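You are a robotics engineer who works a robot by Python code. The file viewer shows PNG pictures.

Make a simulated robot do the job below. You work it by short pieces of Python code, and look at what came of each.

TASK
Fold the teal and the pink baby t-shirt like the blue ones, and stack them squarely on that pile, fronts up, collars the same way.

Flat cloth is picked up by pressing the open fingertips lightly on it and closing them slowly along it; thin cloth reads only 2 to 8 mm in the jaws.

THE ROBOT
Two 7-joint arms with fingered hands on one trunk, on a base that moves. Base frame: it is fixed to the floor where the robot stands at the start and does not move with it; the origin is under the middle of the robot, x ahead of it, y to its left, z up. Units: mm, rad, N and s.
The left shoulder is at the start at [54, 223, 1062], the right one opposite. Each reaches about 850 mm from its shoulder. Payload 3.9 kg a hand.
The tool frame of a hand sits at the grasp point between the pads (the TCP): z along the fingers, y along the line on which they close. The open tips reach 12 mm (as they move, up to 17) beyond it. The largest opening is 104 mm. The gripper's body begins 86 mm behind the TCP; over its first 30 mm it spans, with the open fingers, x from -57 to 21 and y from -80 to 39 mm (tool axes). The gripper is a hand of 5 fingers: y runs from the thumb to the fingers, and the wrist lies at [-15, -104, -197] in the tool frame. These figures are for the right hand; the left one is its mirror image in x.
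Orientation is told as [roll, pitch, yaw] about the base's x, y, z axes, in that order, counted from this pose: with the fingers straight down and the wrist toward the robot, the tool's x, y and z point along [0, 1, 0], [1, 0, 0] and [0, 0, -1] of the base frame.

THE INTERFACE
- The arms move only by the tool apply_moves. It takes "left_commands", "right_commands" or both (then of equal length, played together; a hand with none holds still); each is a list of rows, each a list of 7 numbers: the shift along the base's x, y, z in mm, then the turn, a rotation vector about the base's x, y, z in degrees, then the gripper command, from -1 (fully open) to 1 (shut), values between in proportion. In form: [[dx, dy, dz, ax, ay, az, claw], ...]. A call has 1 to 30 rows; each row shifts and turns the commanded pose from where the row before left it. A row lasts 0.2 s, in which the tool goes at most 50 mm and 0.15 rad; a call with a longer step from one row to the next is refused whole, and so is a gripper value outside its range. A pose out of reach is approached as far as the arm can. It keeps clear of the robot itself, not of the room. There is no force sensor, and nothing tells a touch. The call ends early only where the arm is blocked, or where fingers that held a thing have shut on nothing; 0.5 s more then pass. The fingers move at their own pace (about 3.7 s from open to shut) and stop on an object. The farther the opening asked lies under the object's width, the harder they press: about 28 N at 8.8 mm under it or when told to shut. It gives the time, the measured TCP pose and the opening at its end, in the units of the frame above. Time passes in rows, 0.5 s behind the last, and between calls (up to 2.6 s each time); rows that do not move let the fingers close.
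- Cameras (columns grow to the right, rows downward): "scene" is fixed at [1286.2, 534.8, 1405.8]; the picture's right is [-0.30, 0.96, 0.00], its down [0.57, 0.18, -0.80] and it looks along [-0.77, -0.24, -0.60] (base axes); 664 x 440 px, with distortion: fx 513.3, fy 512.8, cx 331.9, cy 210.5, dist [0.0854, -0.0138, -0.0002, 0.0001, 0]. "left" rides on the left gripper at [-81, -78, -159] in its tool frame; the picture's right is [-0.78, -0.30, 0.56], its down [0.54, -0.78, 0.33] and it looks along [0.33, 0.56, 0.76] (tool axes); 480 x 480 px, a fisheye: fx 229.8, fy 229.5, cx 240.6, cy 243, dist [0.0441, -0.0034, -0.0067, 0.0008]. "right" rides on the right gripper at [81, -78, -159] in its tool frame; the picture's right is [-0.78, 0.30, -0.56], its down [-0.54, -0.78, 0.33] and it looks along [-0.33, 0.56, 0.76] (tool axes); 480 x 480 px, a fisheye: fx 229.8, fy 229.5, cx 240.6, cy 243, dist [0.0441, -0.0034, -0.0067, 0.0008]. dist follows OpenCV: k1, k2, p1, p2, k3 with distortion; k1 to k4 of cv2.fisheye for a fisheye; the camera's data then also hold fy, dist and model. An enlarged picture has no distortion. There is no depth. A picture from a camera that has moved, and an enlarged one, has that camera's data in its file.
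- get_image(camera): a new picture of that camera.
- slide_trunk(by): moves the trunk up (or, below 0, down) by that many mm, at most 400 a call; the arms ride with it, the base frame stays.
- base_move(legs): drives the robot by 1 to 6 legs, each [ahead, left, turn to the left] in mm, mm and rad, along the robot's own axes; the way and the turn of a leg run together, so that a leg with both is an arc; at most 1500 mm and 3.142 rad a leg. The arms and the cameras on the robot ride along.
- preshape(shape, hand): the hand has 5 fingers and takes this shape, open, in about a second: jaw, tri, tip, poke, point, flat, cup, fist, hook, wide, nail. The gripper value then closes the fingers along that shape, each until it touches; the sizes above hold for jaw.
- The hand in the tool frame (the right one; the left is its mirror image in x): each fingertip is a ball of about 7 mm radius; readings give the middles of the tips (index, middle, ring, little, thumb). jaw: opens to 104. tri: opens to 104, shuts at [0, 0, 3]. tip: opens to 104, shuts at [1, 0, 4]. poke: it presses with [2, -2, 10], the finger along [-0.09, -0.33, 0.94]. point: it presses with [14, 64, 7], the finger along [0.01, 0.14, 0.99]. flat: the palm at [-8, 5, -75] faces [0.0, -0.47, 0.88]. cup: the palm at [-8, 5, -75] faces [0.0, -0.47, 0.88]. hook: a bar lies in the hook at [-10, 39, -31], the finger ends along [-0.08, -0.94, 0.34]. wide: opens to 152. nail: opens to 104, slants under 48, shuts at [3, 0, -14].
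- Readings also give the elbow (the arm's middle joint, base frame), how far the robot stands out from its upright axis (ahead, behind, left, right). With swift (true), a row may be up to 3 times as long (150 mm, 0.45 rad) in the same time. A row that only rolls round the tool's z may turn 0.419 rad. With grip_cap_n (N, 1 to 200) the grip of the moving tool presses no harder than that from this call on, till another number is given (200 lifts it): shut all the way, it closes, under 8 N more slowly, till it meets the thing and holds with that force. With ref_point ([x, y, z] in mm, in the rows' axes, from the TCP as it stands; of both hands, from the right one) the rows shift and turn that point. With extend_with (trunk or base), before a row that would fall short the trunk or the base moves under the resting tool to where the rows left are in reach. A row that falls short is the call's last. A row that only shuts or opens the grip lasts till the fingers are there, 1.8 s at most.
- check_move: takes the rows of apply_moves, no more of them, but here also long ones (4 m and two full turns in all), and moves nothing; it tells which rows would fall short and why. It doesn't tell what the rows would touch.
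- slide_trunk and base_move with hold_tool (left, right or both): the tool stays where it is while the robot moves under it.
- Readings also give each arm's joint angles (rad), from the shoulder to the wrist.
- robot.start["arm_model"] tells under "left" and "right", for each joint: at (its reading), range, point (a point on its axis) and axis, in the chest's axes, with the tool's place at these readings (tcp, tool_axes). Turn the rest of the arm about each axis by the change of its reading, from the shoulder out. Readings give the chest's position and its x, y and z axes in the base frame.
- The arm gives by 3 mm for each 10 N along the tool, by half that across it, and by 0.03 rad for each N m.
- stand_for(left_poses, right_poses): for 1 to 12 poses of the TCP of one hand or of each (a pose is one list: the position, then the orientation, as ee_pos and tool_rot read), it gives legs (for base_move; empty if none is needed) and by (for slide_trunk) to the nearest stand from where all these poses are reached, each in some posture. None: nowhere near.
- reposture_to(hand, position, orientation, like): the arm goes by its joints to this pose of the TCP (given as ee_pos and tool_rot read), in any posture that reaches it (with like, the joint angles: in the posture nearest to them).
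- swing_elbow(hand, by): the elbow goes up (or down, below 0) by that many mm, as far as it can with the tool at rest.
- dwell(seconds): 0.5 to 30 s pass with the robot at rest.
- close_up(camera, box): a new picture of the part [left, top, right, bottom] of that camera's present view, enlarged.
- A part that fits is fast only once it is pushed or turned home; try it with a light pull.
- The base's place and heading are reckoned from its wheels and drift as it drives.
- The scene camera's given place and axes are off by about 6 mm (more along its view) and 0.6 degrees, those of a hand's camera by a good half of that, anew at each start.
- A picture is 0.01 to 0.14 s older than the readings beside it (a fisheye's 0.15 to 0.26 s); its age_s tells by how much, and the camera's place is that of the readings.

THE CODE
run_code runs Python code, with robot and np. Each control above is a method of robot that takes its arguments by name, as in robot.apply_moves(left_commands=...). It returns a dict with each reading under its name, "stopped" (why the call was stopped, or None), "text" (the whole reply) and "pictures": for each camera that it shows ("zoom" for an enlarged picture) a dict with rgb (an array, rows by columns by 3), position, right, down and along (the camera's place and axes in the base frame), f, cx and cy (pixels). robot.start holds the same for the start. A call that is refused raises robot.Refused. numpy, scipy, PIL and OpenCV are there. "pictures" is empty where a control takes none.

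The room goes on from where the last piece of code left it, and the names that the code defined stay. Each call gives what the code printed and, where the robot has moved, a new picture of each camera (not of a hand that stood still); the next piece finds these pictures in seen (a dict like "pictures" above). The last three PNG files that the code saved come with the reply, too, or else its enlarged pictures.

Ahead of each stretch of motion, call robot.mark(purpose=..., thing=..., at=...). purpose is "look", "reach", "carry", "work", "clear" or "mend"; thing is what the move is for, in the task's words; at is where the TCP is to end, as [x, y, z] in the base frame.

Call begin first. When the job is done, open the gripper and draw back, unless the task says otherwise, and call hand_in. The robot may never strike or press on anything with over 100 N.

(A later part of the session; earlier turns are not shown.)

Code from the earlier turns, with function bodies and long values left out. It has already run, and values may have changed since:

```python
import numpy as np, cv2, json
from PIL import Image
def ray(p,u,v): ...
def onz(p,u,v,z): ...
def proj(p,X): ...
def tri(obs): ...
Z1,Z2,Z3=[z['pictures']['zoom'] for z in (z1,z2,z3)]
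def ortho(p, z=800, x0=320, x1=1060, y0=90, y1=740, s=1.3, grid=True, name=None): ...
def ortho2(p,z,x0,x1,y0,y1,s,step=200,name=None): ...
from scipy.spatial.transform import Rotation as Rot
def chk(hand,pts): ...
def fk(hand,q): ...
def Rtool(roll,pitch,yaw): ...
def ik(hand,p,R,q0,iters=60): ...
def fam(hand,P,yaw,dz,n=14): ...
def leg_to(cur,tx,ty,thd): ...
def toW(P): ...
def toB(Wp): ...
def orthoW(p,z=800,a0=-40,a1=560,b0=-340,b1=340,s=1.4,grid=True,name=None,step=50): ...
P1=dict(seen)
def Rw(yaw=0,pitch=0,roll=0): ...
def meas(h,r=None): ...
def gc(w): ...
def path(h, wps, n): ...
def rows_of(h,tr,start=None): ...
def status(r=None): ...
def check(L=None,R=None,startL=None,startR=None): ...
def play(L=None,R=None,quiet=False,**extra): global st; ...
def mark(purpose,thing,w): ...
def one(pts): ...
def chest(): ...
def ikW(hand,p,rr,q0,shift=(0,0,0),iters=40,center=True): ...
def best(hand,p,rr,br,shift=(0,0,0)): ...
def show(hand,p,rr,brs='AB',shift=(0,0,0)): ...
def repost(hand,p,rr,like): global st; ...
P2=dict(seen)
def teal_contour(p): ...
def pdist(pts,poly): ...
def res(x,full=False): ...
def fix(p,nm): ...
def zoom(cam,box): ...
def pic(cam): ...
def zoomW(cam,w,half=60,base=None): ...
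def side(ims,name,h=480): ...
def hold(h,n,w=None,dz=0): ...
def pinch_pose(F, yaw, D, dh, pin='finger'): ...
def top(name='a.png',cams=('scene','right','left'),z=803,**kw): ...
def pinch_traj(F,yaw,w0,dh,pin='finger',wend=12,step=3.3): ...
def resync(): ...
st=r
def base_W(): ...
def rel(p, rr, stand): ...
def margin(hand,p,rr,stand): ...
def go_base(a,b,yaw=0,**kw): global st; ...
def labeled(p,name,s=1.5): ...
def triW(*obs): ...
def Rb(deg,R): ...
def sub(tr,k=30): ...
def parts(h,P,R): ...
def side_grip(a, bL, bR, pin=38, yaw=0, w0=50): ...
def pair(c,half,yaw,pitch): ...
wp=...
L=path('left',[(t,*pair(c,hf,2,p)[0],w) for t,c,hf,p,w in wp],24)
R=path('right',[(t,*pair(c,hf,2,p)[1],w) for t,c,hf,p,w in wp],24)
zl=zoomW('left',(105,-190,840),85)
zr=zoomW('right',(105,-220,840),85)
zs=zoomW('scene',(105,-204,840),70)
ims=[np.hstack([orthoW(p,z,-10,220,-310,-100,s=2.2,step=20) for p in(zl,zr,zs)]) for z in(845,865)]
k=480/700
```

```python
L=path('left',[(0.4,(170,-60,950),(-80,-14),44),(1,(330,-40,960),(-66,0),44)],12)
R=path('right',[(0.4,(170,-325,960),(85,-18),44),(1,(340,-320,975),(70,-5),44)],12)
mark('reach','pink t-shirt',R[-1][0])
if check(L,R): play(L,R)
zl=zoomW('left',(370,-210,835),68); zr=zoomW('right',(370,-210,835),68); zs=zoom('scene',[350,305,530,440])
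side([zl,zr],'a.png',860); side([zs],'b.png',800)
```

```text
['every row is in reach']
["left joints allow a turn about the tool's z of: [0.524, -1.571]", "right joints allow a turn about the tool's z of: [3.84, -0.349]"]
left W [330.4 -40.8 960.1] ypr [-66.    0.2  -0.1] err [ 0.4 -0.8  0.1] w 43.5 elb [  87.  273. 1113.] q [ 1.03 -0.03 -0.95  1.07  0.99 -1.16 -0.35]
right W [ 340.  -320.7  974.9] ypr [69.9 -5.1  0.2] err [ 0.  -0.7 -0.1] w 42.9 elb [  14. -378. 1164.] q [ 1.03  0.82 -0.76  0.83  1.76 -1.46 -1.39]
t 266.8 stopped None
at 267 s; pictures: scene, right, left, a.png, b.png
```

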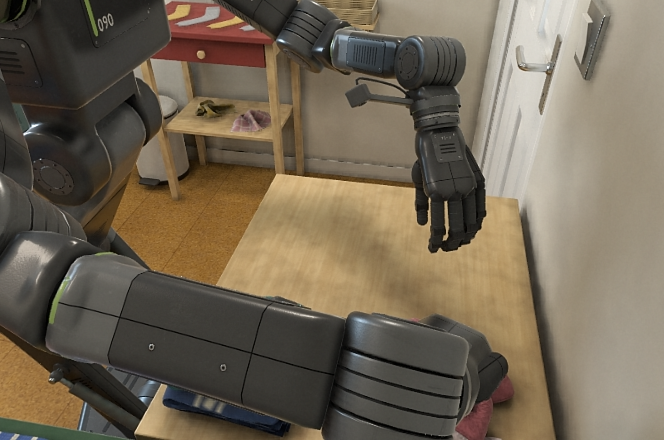

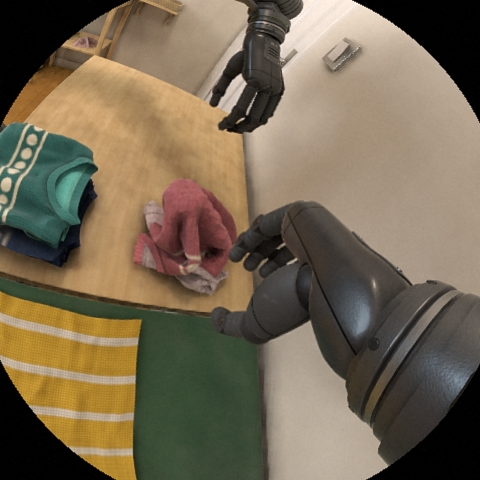

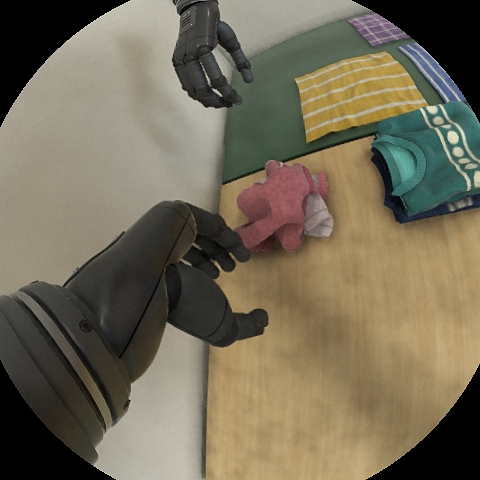

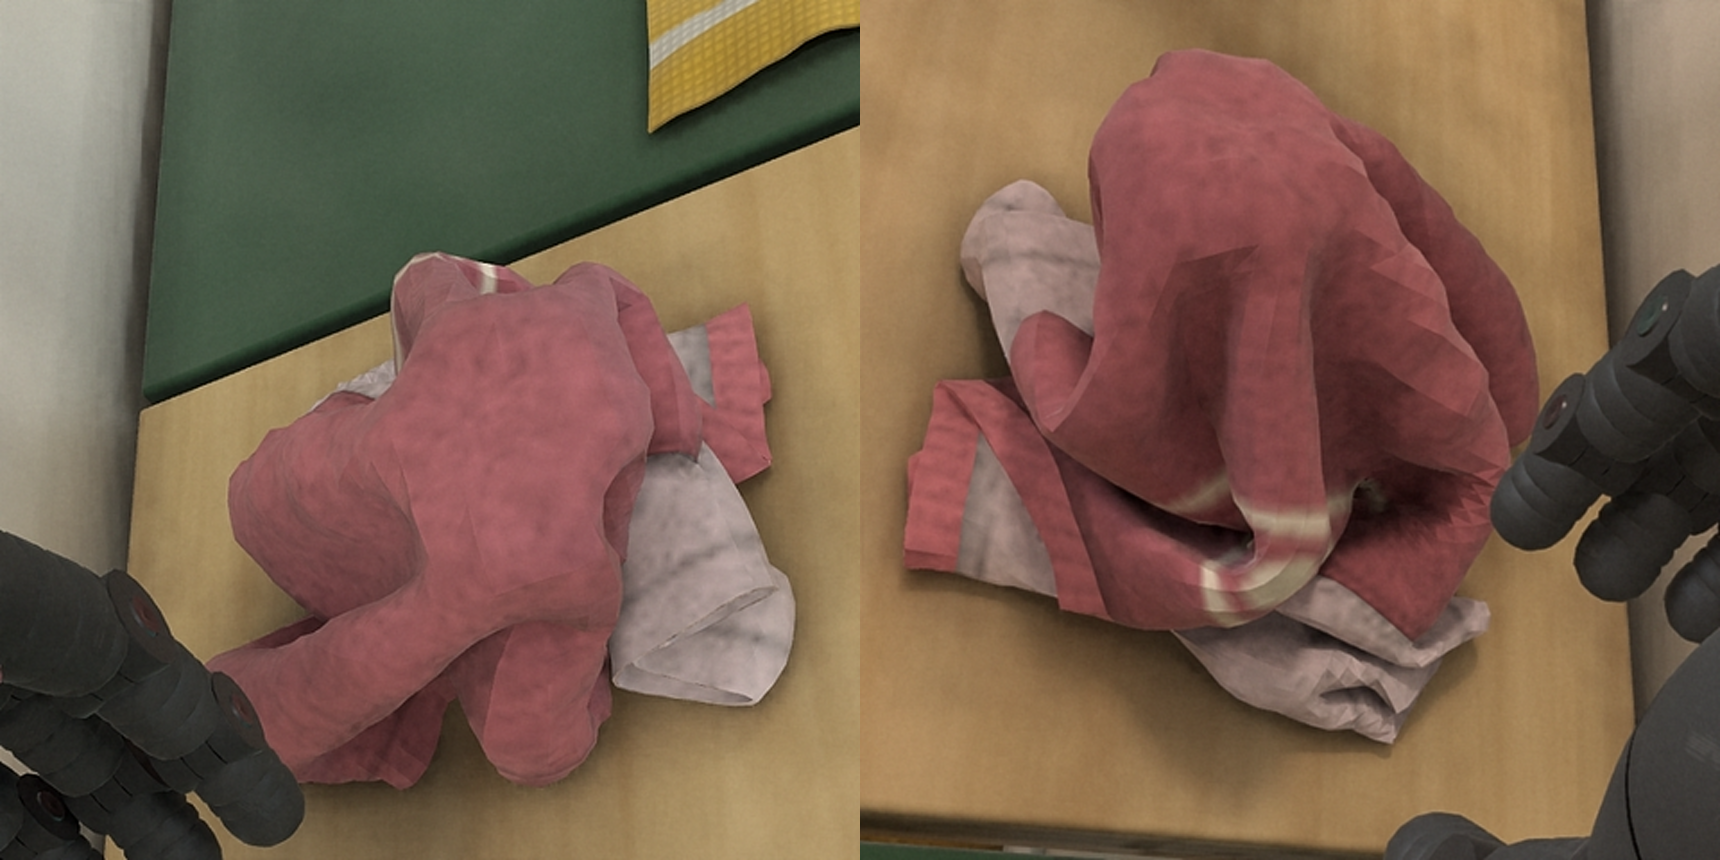

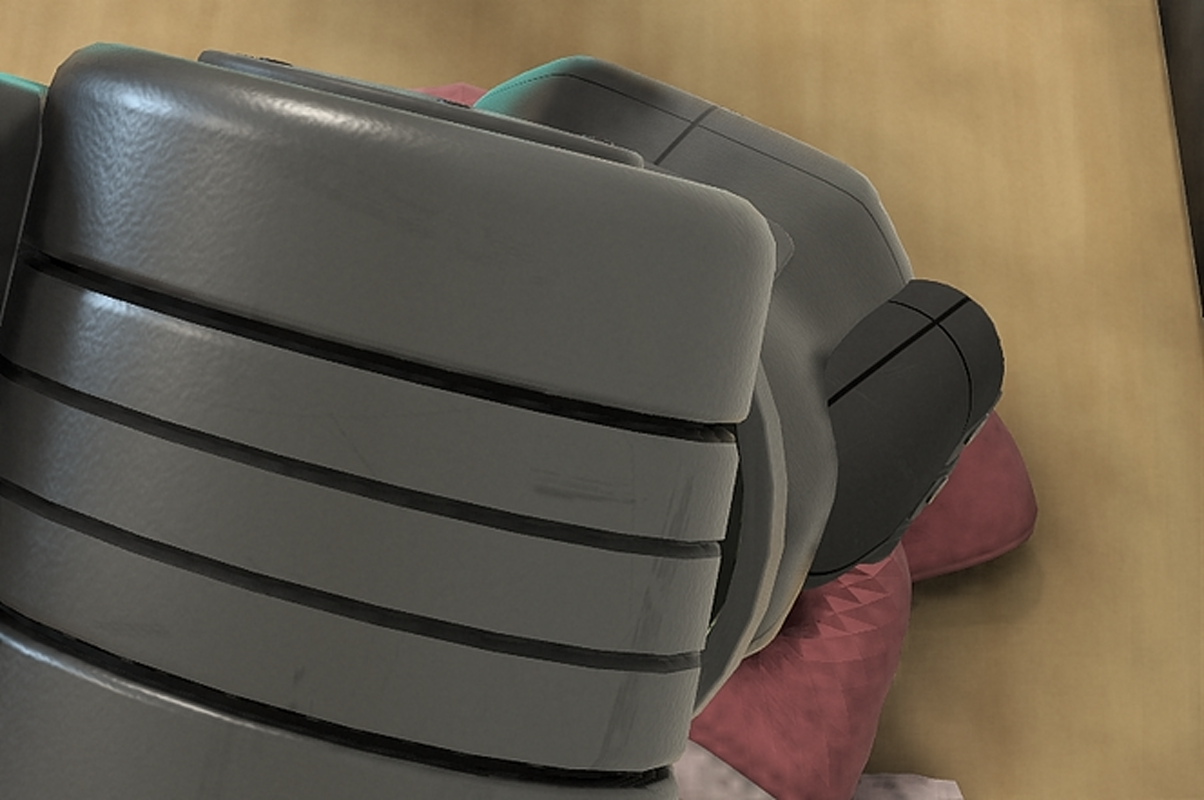

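```python
z1l=zoomW('left',(305,-185,815),36); z1r=zoomW('right',(305,-190,815),36); z2r=zoomW('right',(395,-262,812),32)
side([z1l,z1r,z2r],'a.png',600)
Image.fromarray(np.hstack([orthoW(p,810,250,490,-310,-110,s=3,step=20) for p in(zl,zr,fix(Z2,'scene'))])).save('b.png')
```

```text
at 267 s; pictures: a.png, b.png
```

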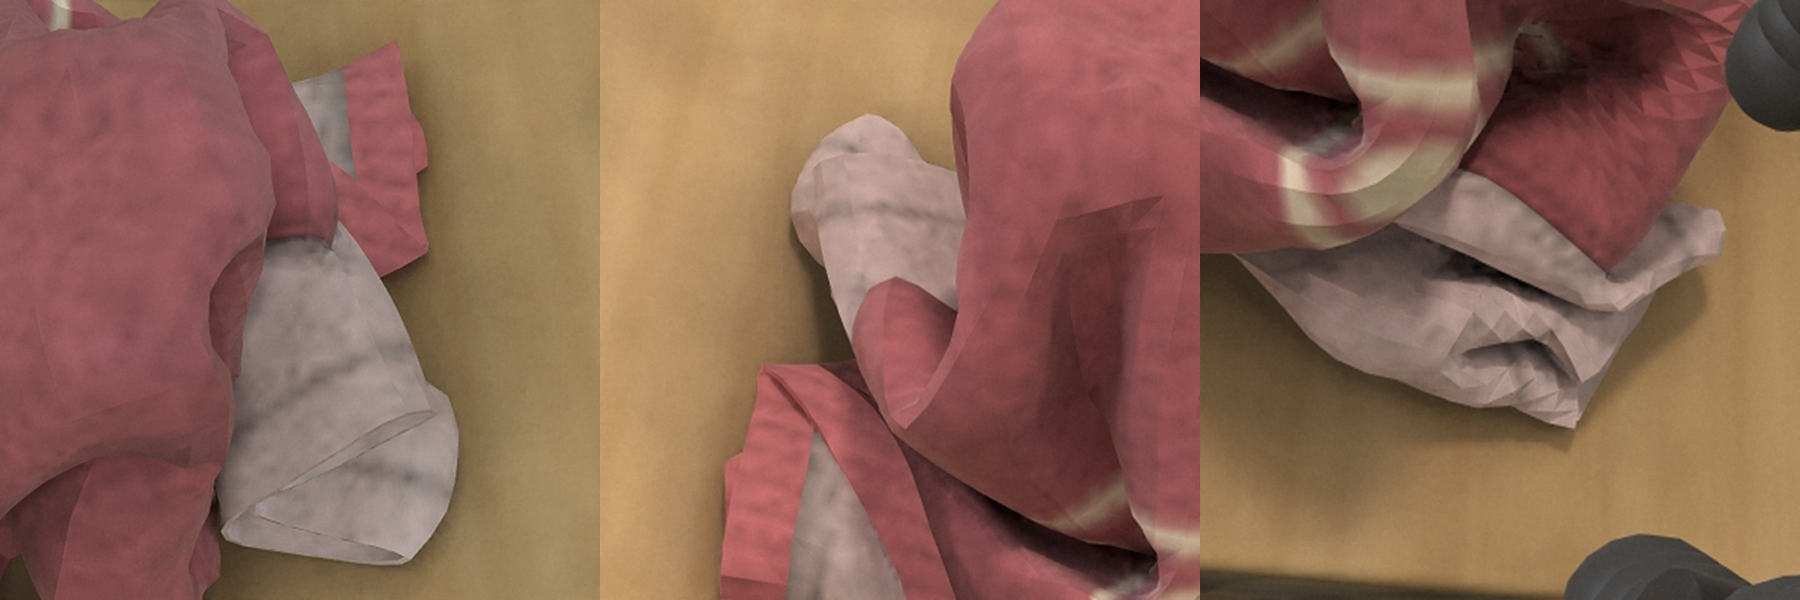

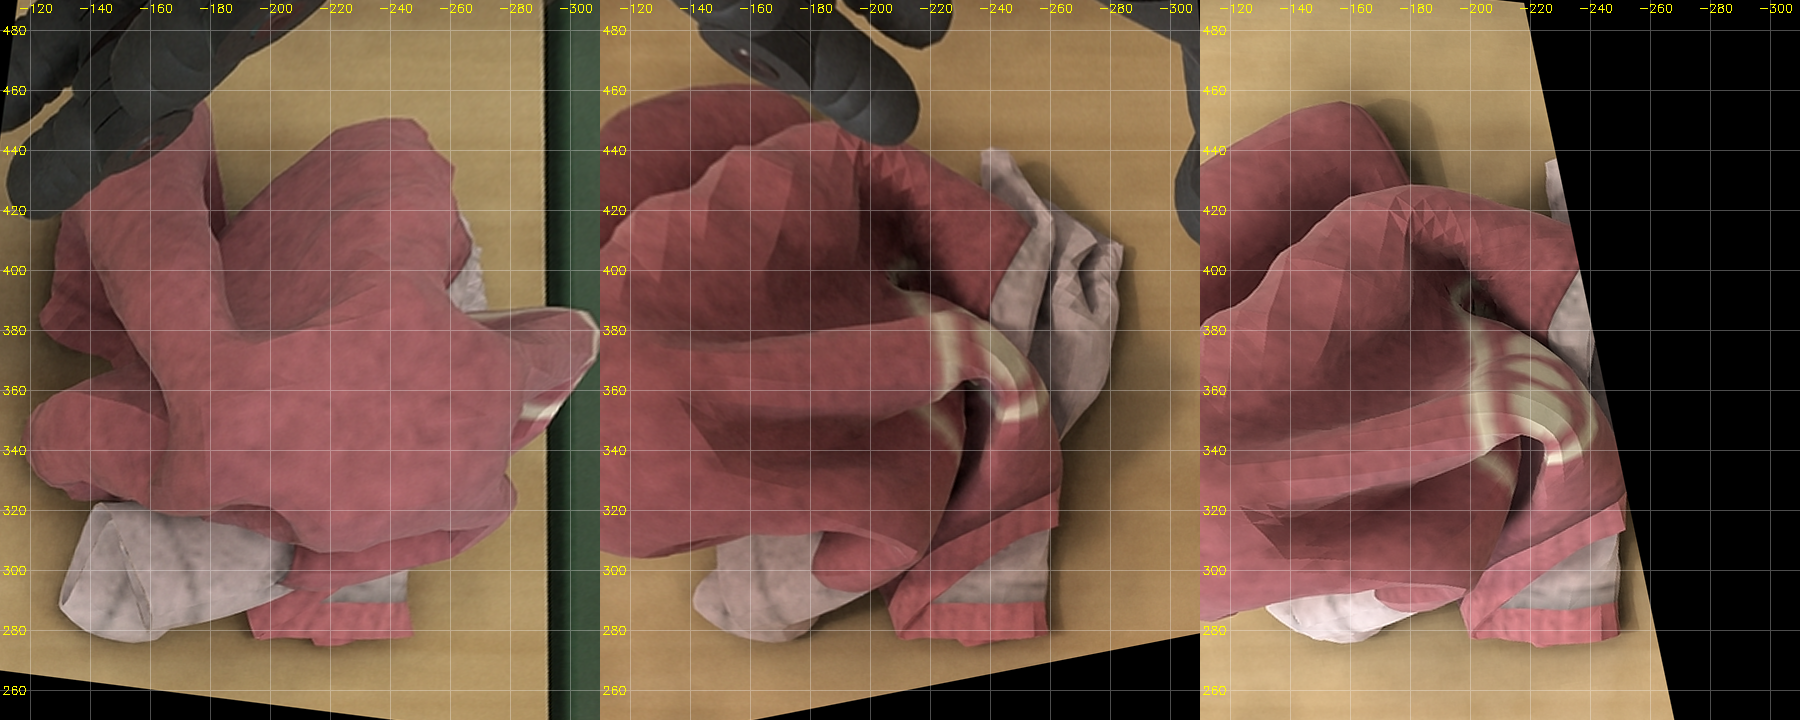

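```python
keys={'grip':[('left',(293,-150,818),(-35,-20)),('left',(260,-128,830),(-35,-20)),('right',(392,-275,815),(68,-12)),('right',(392,-290,815),(68,-12))],
 'lift':[('left',(270,-40,980),(-20,-10)),('right',(370,-270,980),(30,-10)),('left',(290,110,1120),(-10,-10)),('right',(310,-230,1120),(5,-10))]}
for stand in[(-165,-45,0,0),(-175,-60,0,0),(-190,-70,0,0),(-150,-30,0,0)]:
    print(stand,{k:[margin(h,p,rr,stand) for h,p,rr in v] for k,v in keys.items()})
a=orthoW(fix(P1['right'],'right'),0,-300,200,-450,-100,s=1.2,step=50); 
pr=pic('right'); print(toW(onz(fix(P2['right'],'right'),186,450,0)))
for nm,u,v in(('a',157,390),): pass
```

```text
(-165, -45, 0, 0) {'grip': [0.65, 0.75, 0.75, 0.72], 'lift': [0.44, 0.76, 0.28, 0.34]}
(-175, -60, 0, 0) {'grip': [0.69, 0.79, 0.7, 0.67], 'lift': [0.45, 0.8, 0.31, 0.38]}
(-190, -70, 0, 0) {'grip': [0.7, 0.8, 0.57, 0.53], 'lift': [0.49, 0.85, 0.37, 0.44]}
(-150, -30, 0, 0) {'grip': [0.62, 0.72, 0.84, 0.8], 'lift': [0.42, 0.72, 0.23, 0.28]}
[-520.42208545 -352.01446596    0.        ]
at 267 s; pictures: none, as the robot has not moved
```

```python
mark('reach','pink t-shirt, sleeves',(392,-278,815))
go_base(-185,-58,hold_tool='right')
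PL=np.array([285,-145,818.]); RL=Rw(-35,-20)
PR=np.array([387,-281,815.5]); RR_=Rw(70,-12)
L=path('left',[(0.55,PL+[-32,24,55],RL,36),(1,PL+[-26,18,10],RL,36)],13)
R=path('right',[(0.55,PR+[-8,-16,70],RR_,30),(1,PR+[-3,-8,22],RR_,30)],13)
print(parts('left',*L[-1][:2]),parts('right',*R[-1][:2]))
if check(L,R): play(L,R)
zl=zoomW('left',(290,-150,815),65); zr=zoomW('right',(385,-270,812),65)
side([zl,zr],'a.png',700)
```

```text
['clock: 270.2', 'trunk travel left (down, up): [-385.0, 7.0]', 'robot x, y, heading: [780.9, -13.9, 1.687]', 'stands out: [610.0, 300.0, 280.0, 540.0]', 'chest position: [790.0, -41.6, 1270.5]', 'chest axes: [[-0.1127, 0.9936, -0.0027], [-0.9936, -0.1127, 0.0017], [0.0013, 0.0028, 1.0]]'] None
base [-183.5  -51.3    0.9]
{'cam': array([ 108., -120.,  951.]), 'wrist': array([132., -20., 978.]), 'thumbbase': array([164., -72., 895.]), 'side': array([266., -63., 913.])} {'cam': array([ 270., -364.,  977.]), 'wrist': array([ 349., -428., 1009.]), 'thumbbase': array([ 341., -379.,  919.]), 'side': array([ 431., -326.,  926.])}
['every row is in reach']
["left joints allow a turn about the tool's z of: [0.873, -0.524]", "right joints allow a turn about the tool's z of: [0.698, -0.349]"]
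left W [ 257.4 -127.1  828.2] ypr [-35.1 -19.9   0.1] err [-1.6 -0.1  0.2] w 36.5 elb [-65. 213. 966.] q [ 0.32  0.18 -0.91  1.62  0.   -0.73  0.43]
right W [ 382.8 -289.6  838.4] ypr [ 69.8 -12.   -0.1] err [-1.2 -0.6  0.9] w 30.8 elb [  52. -430. 1085.] q [ 0.82  0.53 -0.74  0.78  1.75 -1.13 -1.46]
t 273.8 stopped None
at 274 s; pictures: scene, right, left, a.png
```

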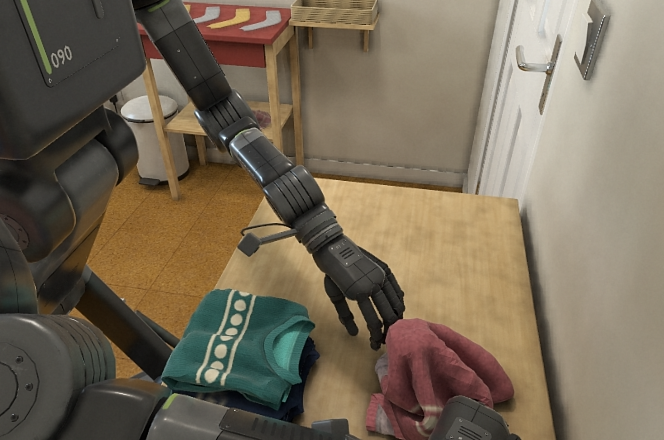

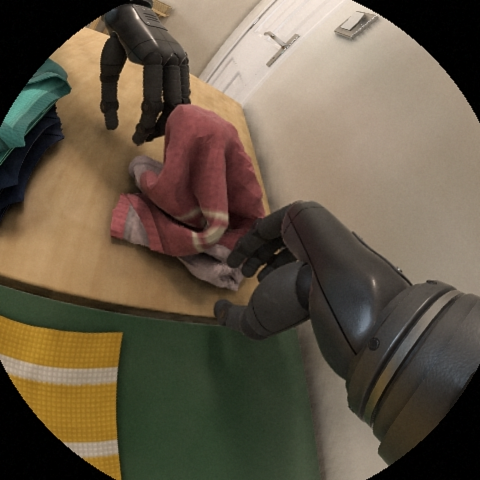

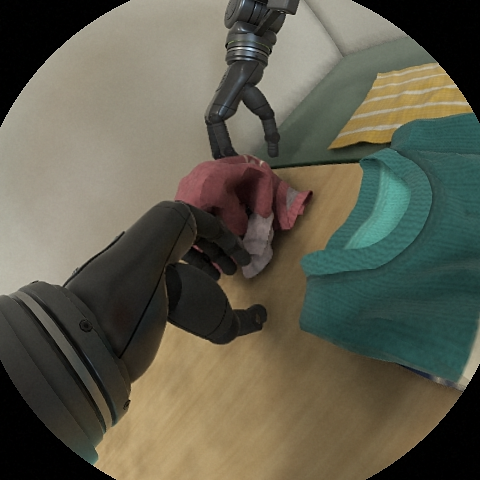

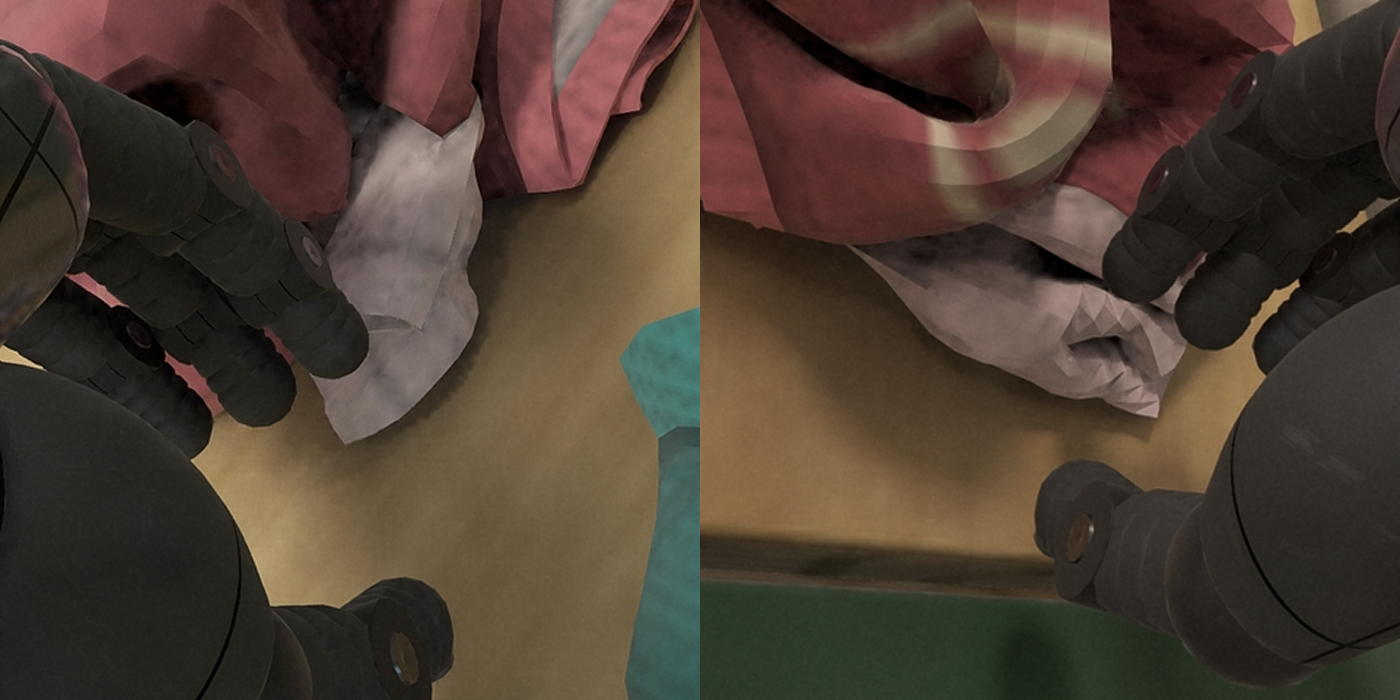

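```python
status()
```

```text
left W [ 257.4 -127.1  828.2] ypr [-35.1 -19.9   0.1] err [-1.6 -0.1  0.2] w 36.5 elb [-65. 213. 966.] q [ 0.32  0.18 -0.91  1.62  0.   -0.73  0.43]
right W [ 382.8 -289.6  838.4] ypr [ 69.8 -12.   -0.1] err [-1.2 -0.6  0.9] w 30.8 elb [  52. -430. 1085.] q [ 0.82  0.53 -0.74  0.78  1.75 -1.13 -1.46]
t 273.8 stopped None
at 274 s; pictures: none, as the robot has not moved
```

```python
s=pic('scene'); Image.fromarray(cv2.resize(s['rgb'],None,fx=1.6,fy=1.6,interpolation=cv2.INTER_CUBIC)).save('a.png')
z=zoomW('scene',(360,-205,830),55)
side([z],'b.png',700)
side([pic('left'),pic('right')],'c.png',700)
```

```text
at 274 s; pictures: a.png, b.png, c.png
```

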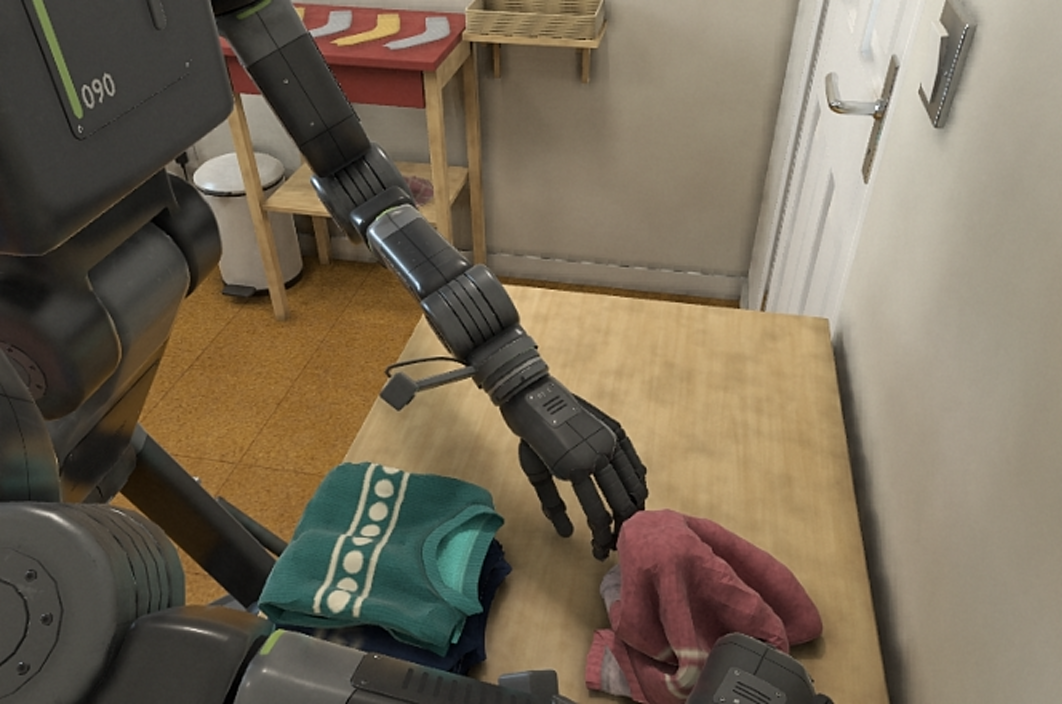

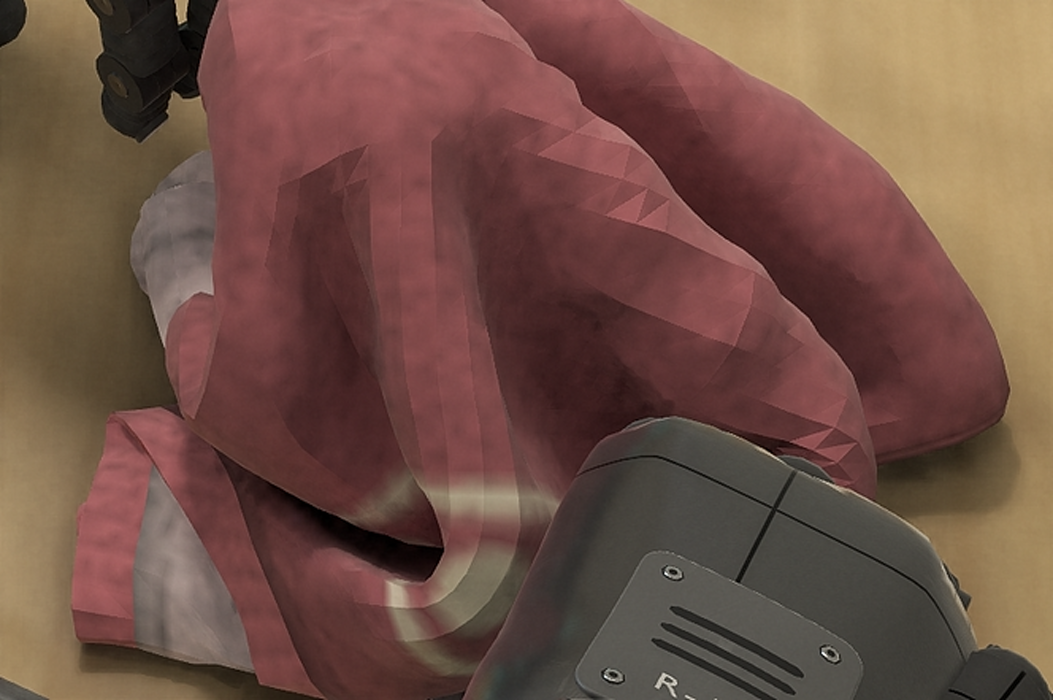

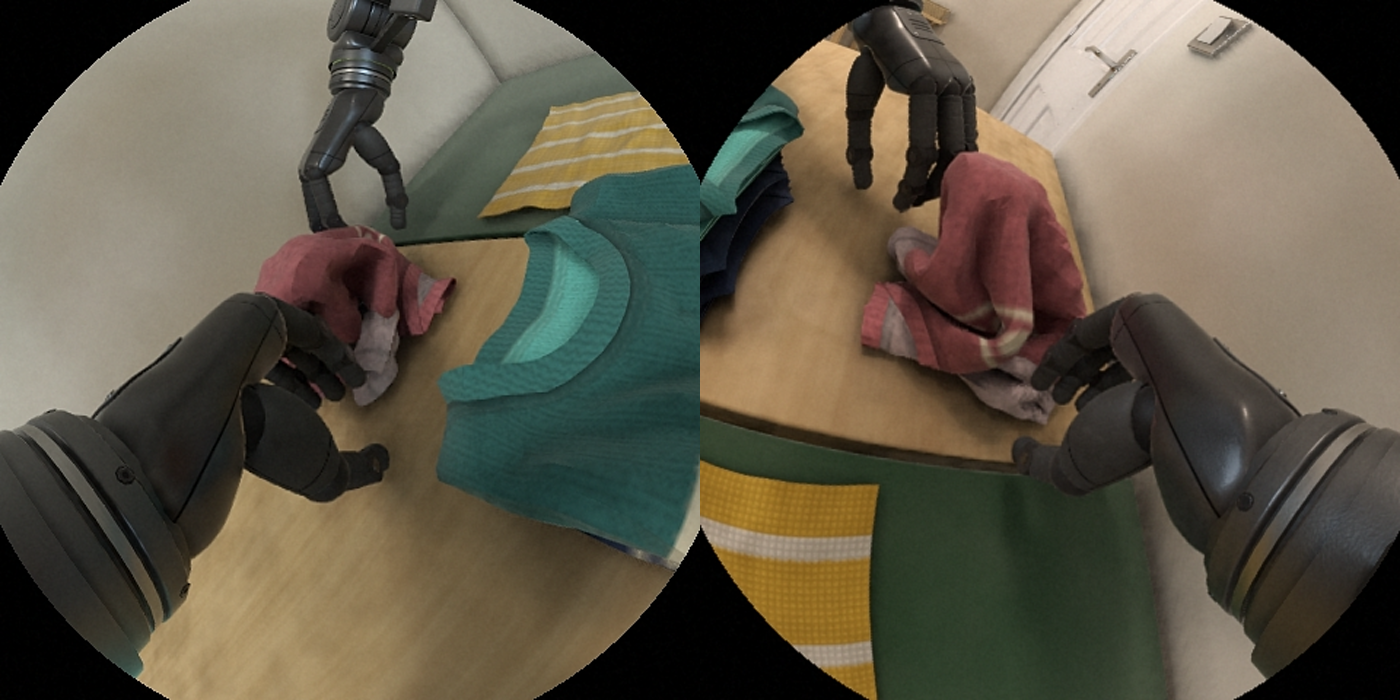

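```python
a=zoomW('left',(290,-160,820),70); b=zoomW('right',(290,-160,820),60)
side([a,b],'a.png',700)
a=zoomW('right',(385,-265,815),60)
side([a],'b.png',700)
print(PL,RL.as_euler('xyz',degrees=True),PR)
for h in('left','right'):
    print(h,[k for k in st.keys() if k.startswith(h)])
print(st['left_fingertips'] if 'left_fingertips' in st else None)
```

```text
[ 285. -145.  818.] [ 3.18055468e-15 -2.00000000e+01 -3.50000000e+01] [ 387.  -281.   815.5]
left ['left_ee_pos', 'left_tool_rot', 'left_gripper_width', 'left_shape', 'left_fingertips', 'left_joint angles', 'left_elbow', "left joints allow a turn about the tool's z of"]
right ['right_ee_pos', 'right_tool_rot', 'right_gripper_width', 'right_shape', 'right_fingertips', 'right_joint angles', 'right_elbow', "right joints allow a turn about the tool's z of"]
[[-5.9, 25.0, 4.3], [10.6, 24.7, 3.5], [28.2, 25.8, 0.8], [43.1, 28.8, -11.7], [0.1, -26.2, 3.1]]
at 274 s; pictures: a.png, b.png
```

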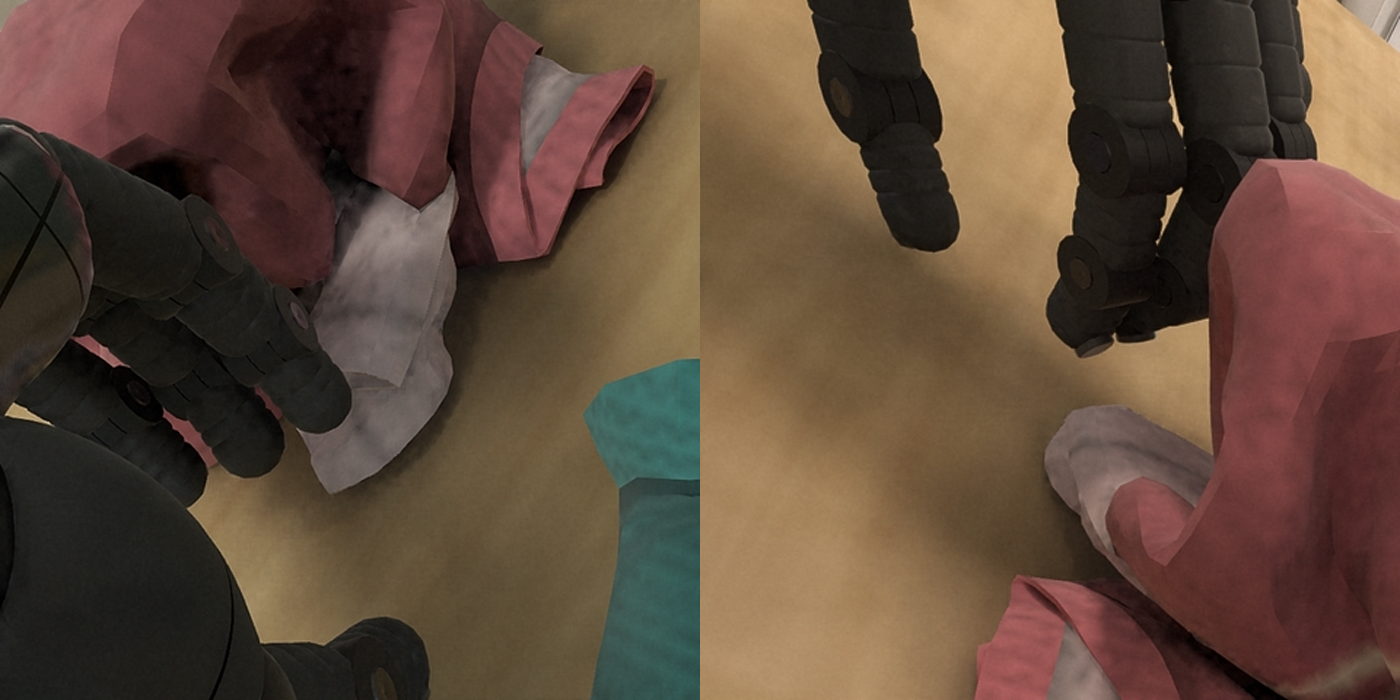

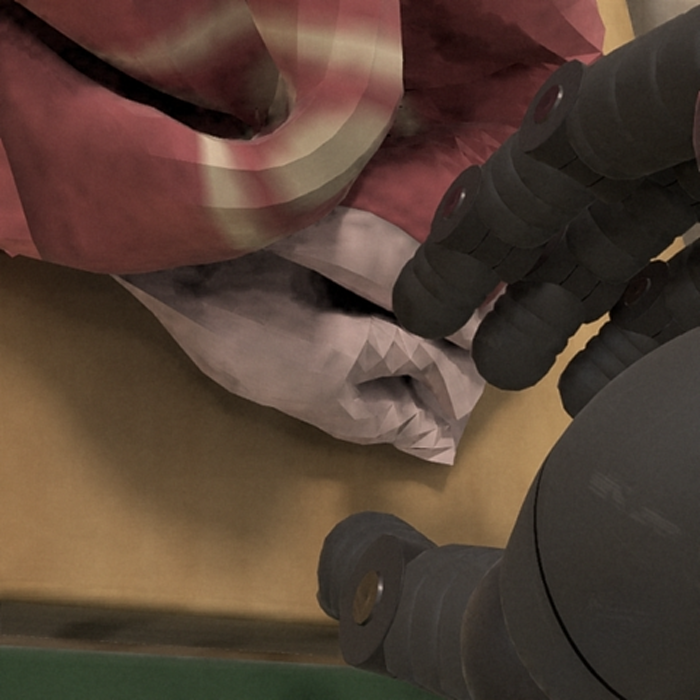

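```python
mark('reach','pink baby t-shirt',(293,-150,816))
L=path('left',[(0.5,(275,-139,826),(-35,-20),38),(1,(286,-146,819.5),(-35,-20),36)],6)
R=path('right',[(0.5,(385,-285,826),(70,-12),31),(1,PR,(70,-12),30)],6)
def lin(p0,p1,r,w0,w1,n,tail=3):
    tr=[]
    for i in range(1,n+1):
        s=i/n; tr.append((np.array(p0,float)*(1-s)+np.array(p1,float)*s,r if isinstance(r,Rot) else Rw(*r),gc(w0+(w1-w0)*s)))
    return tr+[(tr[-1][0],tr[-1][1],1.0)]*tail
L+=lin((286,-146,819.5),(293,-150.5,815.5),(-35,-20),36,12,7)
R+=lin(PR,(391,-274,813),(70,-12),30,10,7)
if check(L,R): play(L,R,grip_cap_n=17)
a=zoomW('left',(292,-152,816),60); b=zoomW('right',(390,-272,815),60); c=zoomW('right',(292,-152,816),50)
side([a,b,c],'a.png',600)
```

```text
['every row is in reach']
["left joints allow a turn about the tool's z of: [0.698, -0.349]", "right joints allow a turn about the tool's z of: [0.698, -0.175]"]
left W [ 291.5 -150.6  816. ] ypr [-35.1 -19.9   0.1] err [-1.5 -0.1  0.5] w 6.8 elb [-39. 183. 974.] q [ 0.4   0.09 -0.91  1.43  0.02 -0.66  0.42]
right W [ 390.1 -274.5  813.2] ypr [ 69.8 -12.   -0.1] err [-0.9 -0.5  0.2] w 5.5 elb [  66. -403. 1083.] q [ 0.85  0.44 -0.74  0.62  1.74 -1.11 -1.55]
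t 277.7 stopped None
at 279 s; pictures: scene, right, left, a.png
```

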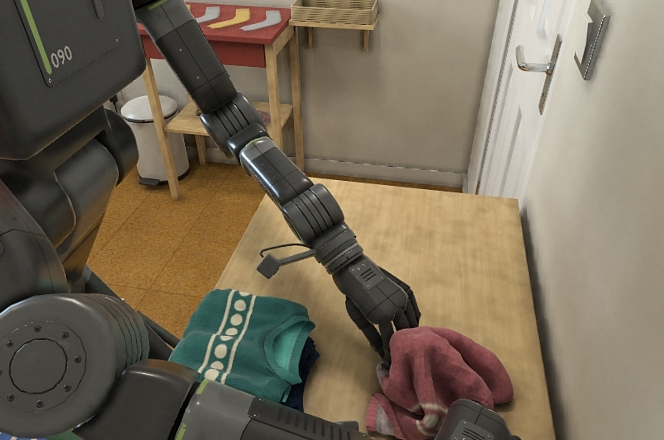

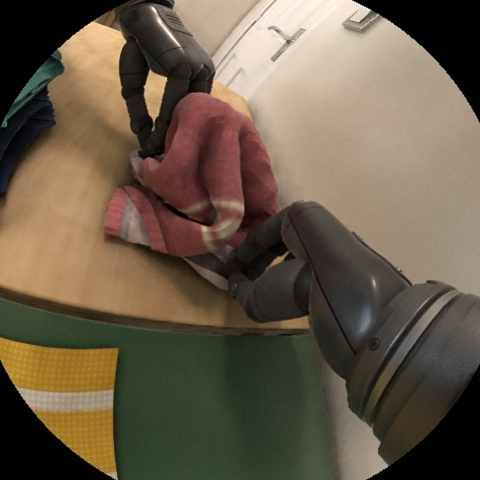

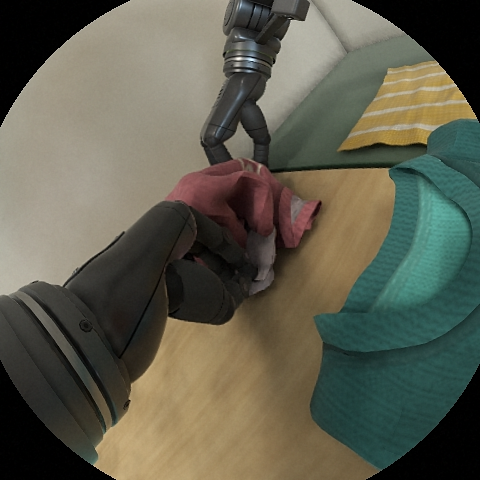

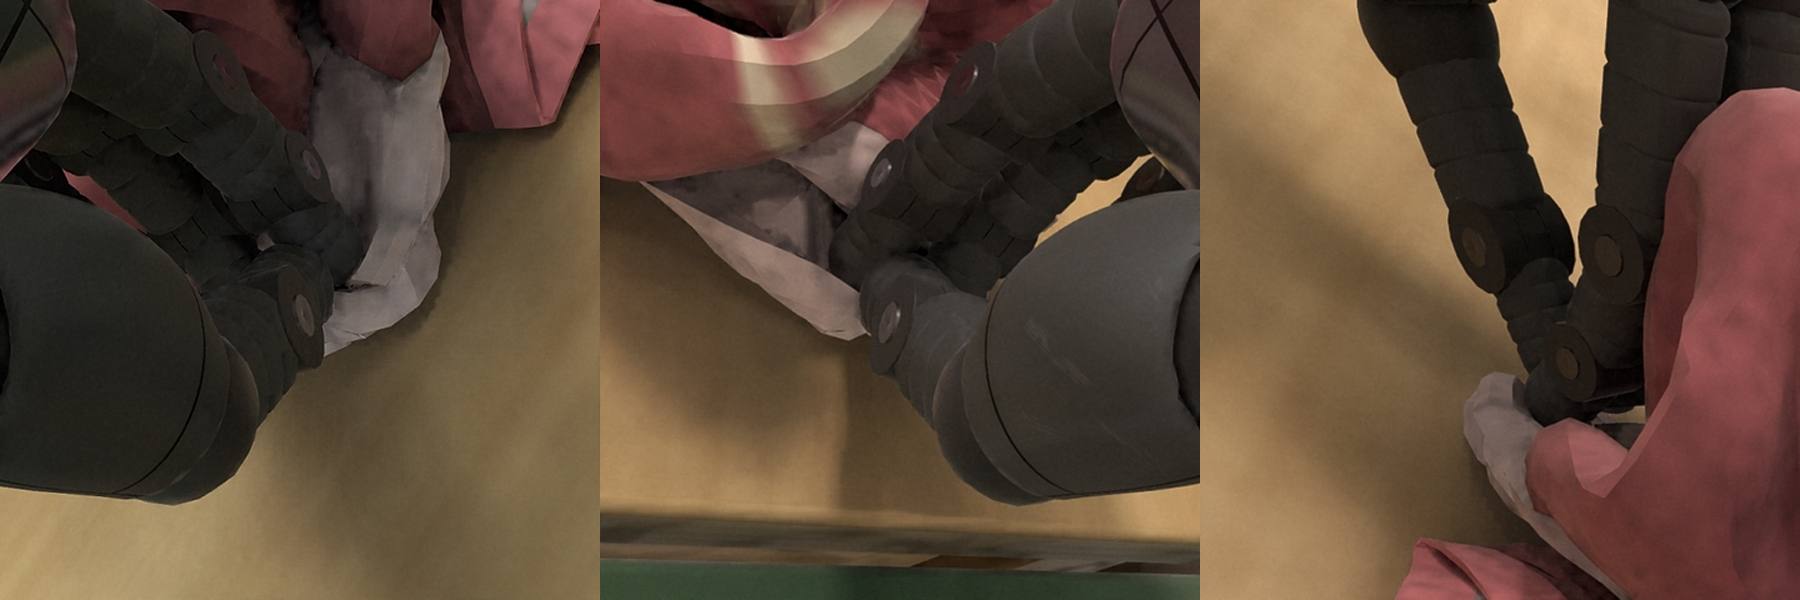

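```python
mark('carry','pink baby t-shirt',(290,-60,980))
L=path('left',[(0.35,(288,-135,870),(-30,-20),None),(1,(280,-45,985),(-8,-22),None)],9)
R=path('right',[(0.35,(388,-275,868),(62,-14),None),(1,(372,-262,985),(35,-20),None)],9)
if check(L,R): play(L,R)
a=zoomW('scene',(320,-160,900),100)
side([a],'a.png',700)
```

```text
['every row is in reach']
["left joints allow a turn about the tool's z of: [4.363, -0.698]", "right joints allow a turn about the tool's z of: [2.793, -2.793]", 'stopped in row 9 (right hand): the held thing left the tool; the commanded pose is now the measured one']
STOPPED stopped in row 9 (right hand): the held thing left the tool; the commanded pose is now the measured one
left W [279.8 -59.3 972. ] ypr [-10.6 -21.8   0.1] err [ -0.2 -14.3 -13. ] w 5.7 elb [-25. 222. 985.] q [ 0.45  0.21 -0.88  2.   -0.2  -1.35  0.77]
right W [ 373.5 -265.2  971.8] ypr [ 38.  -19.7  -0.2] err [  1.5  -3.2 -13.2] w 0.0 elb [ -17. -518. 1110.] q [ 0.7   0.87 -0.78  1.64  1.22 -0.67 -0.2 ]
t 280.9 stopped stopped in row 9 (right hand): the held thing left the tool; the commanded pose is now the measured one
at 282 s; pictures: scene, right, left, a.png
```

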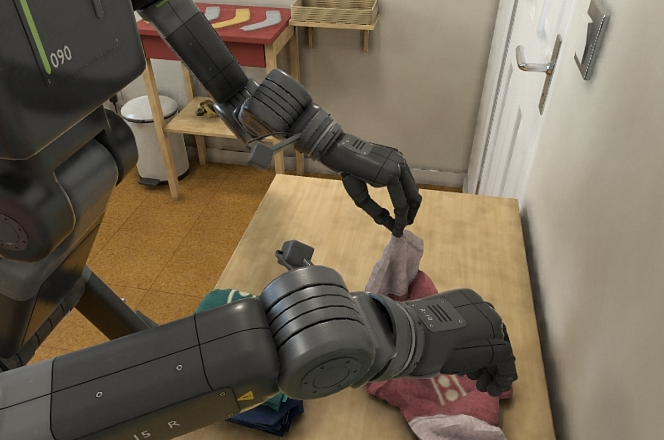

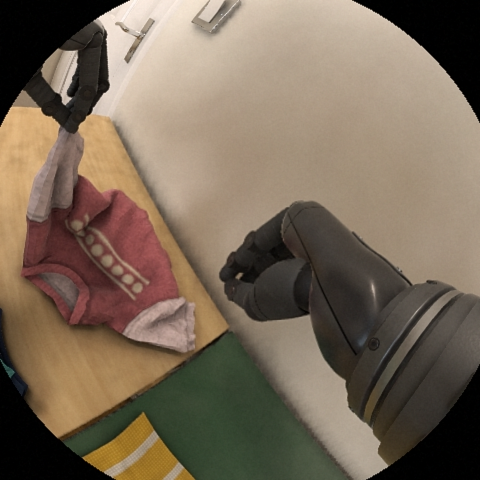

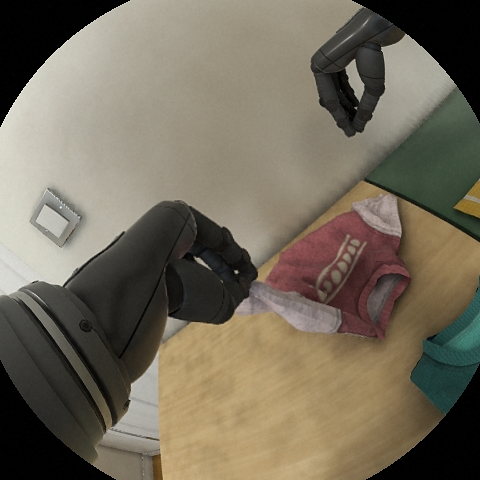

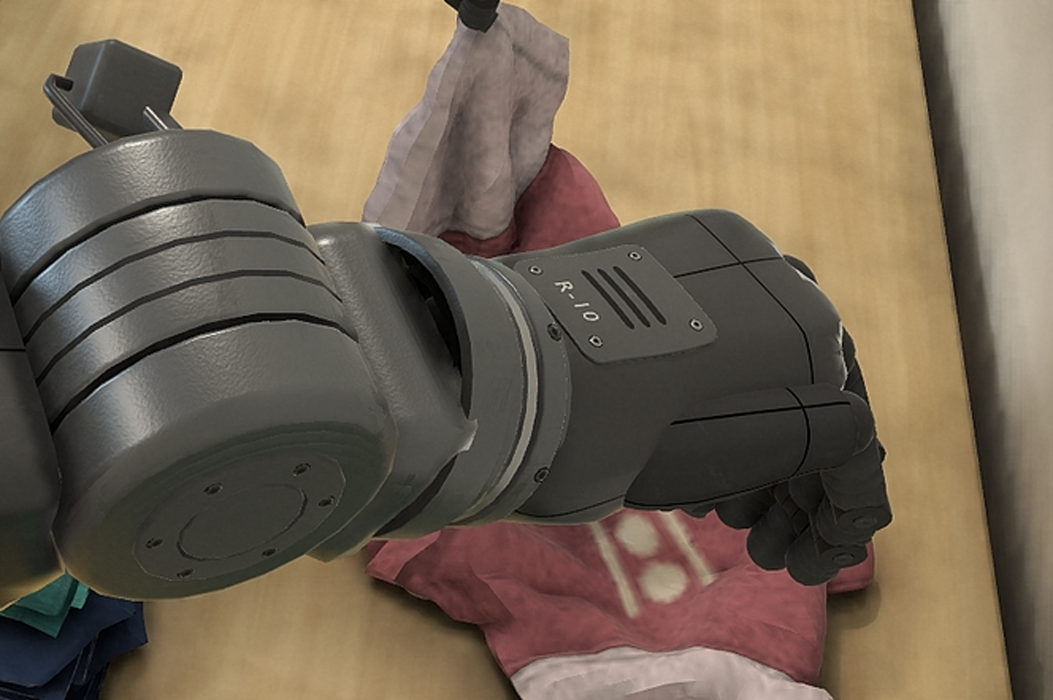

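```python
a=zoomW('right',(370,-190,830),110); b=zoomW('left',(360,-190,830),100)
side([a,b],'a.png',800)
ims=[orthoW(p,810,200,520,-360,-20,2.2,step=20) for p in (a,b)]
Image.fromarray(np.hstack(ims)).save('b.png')
c=zoomW('left',(280,-59,965),50); d=zoomW('scene',(280,-59,950),30); e=zoomW('right',(280,-59,955),45)
side([c,d,e],'c.png',500)
```

```text
at 282 s; pictures: a.png, b.png, c.png
```

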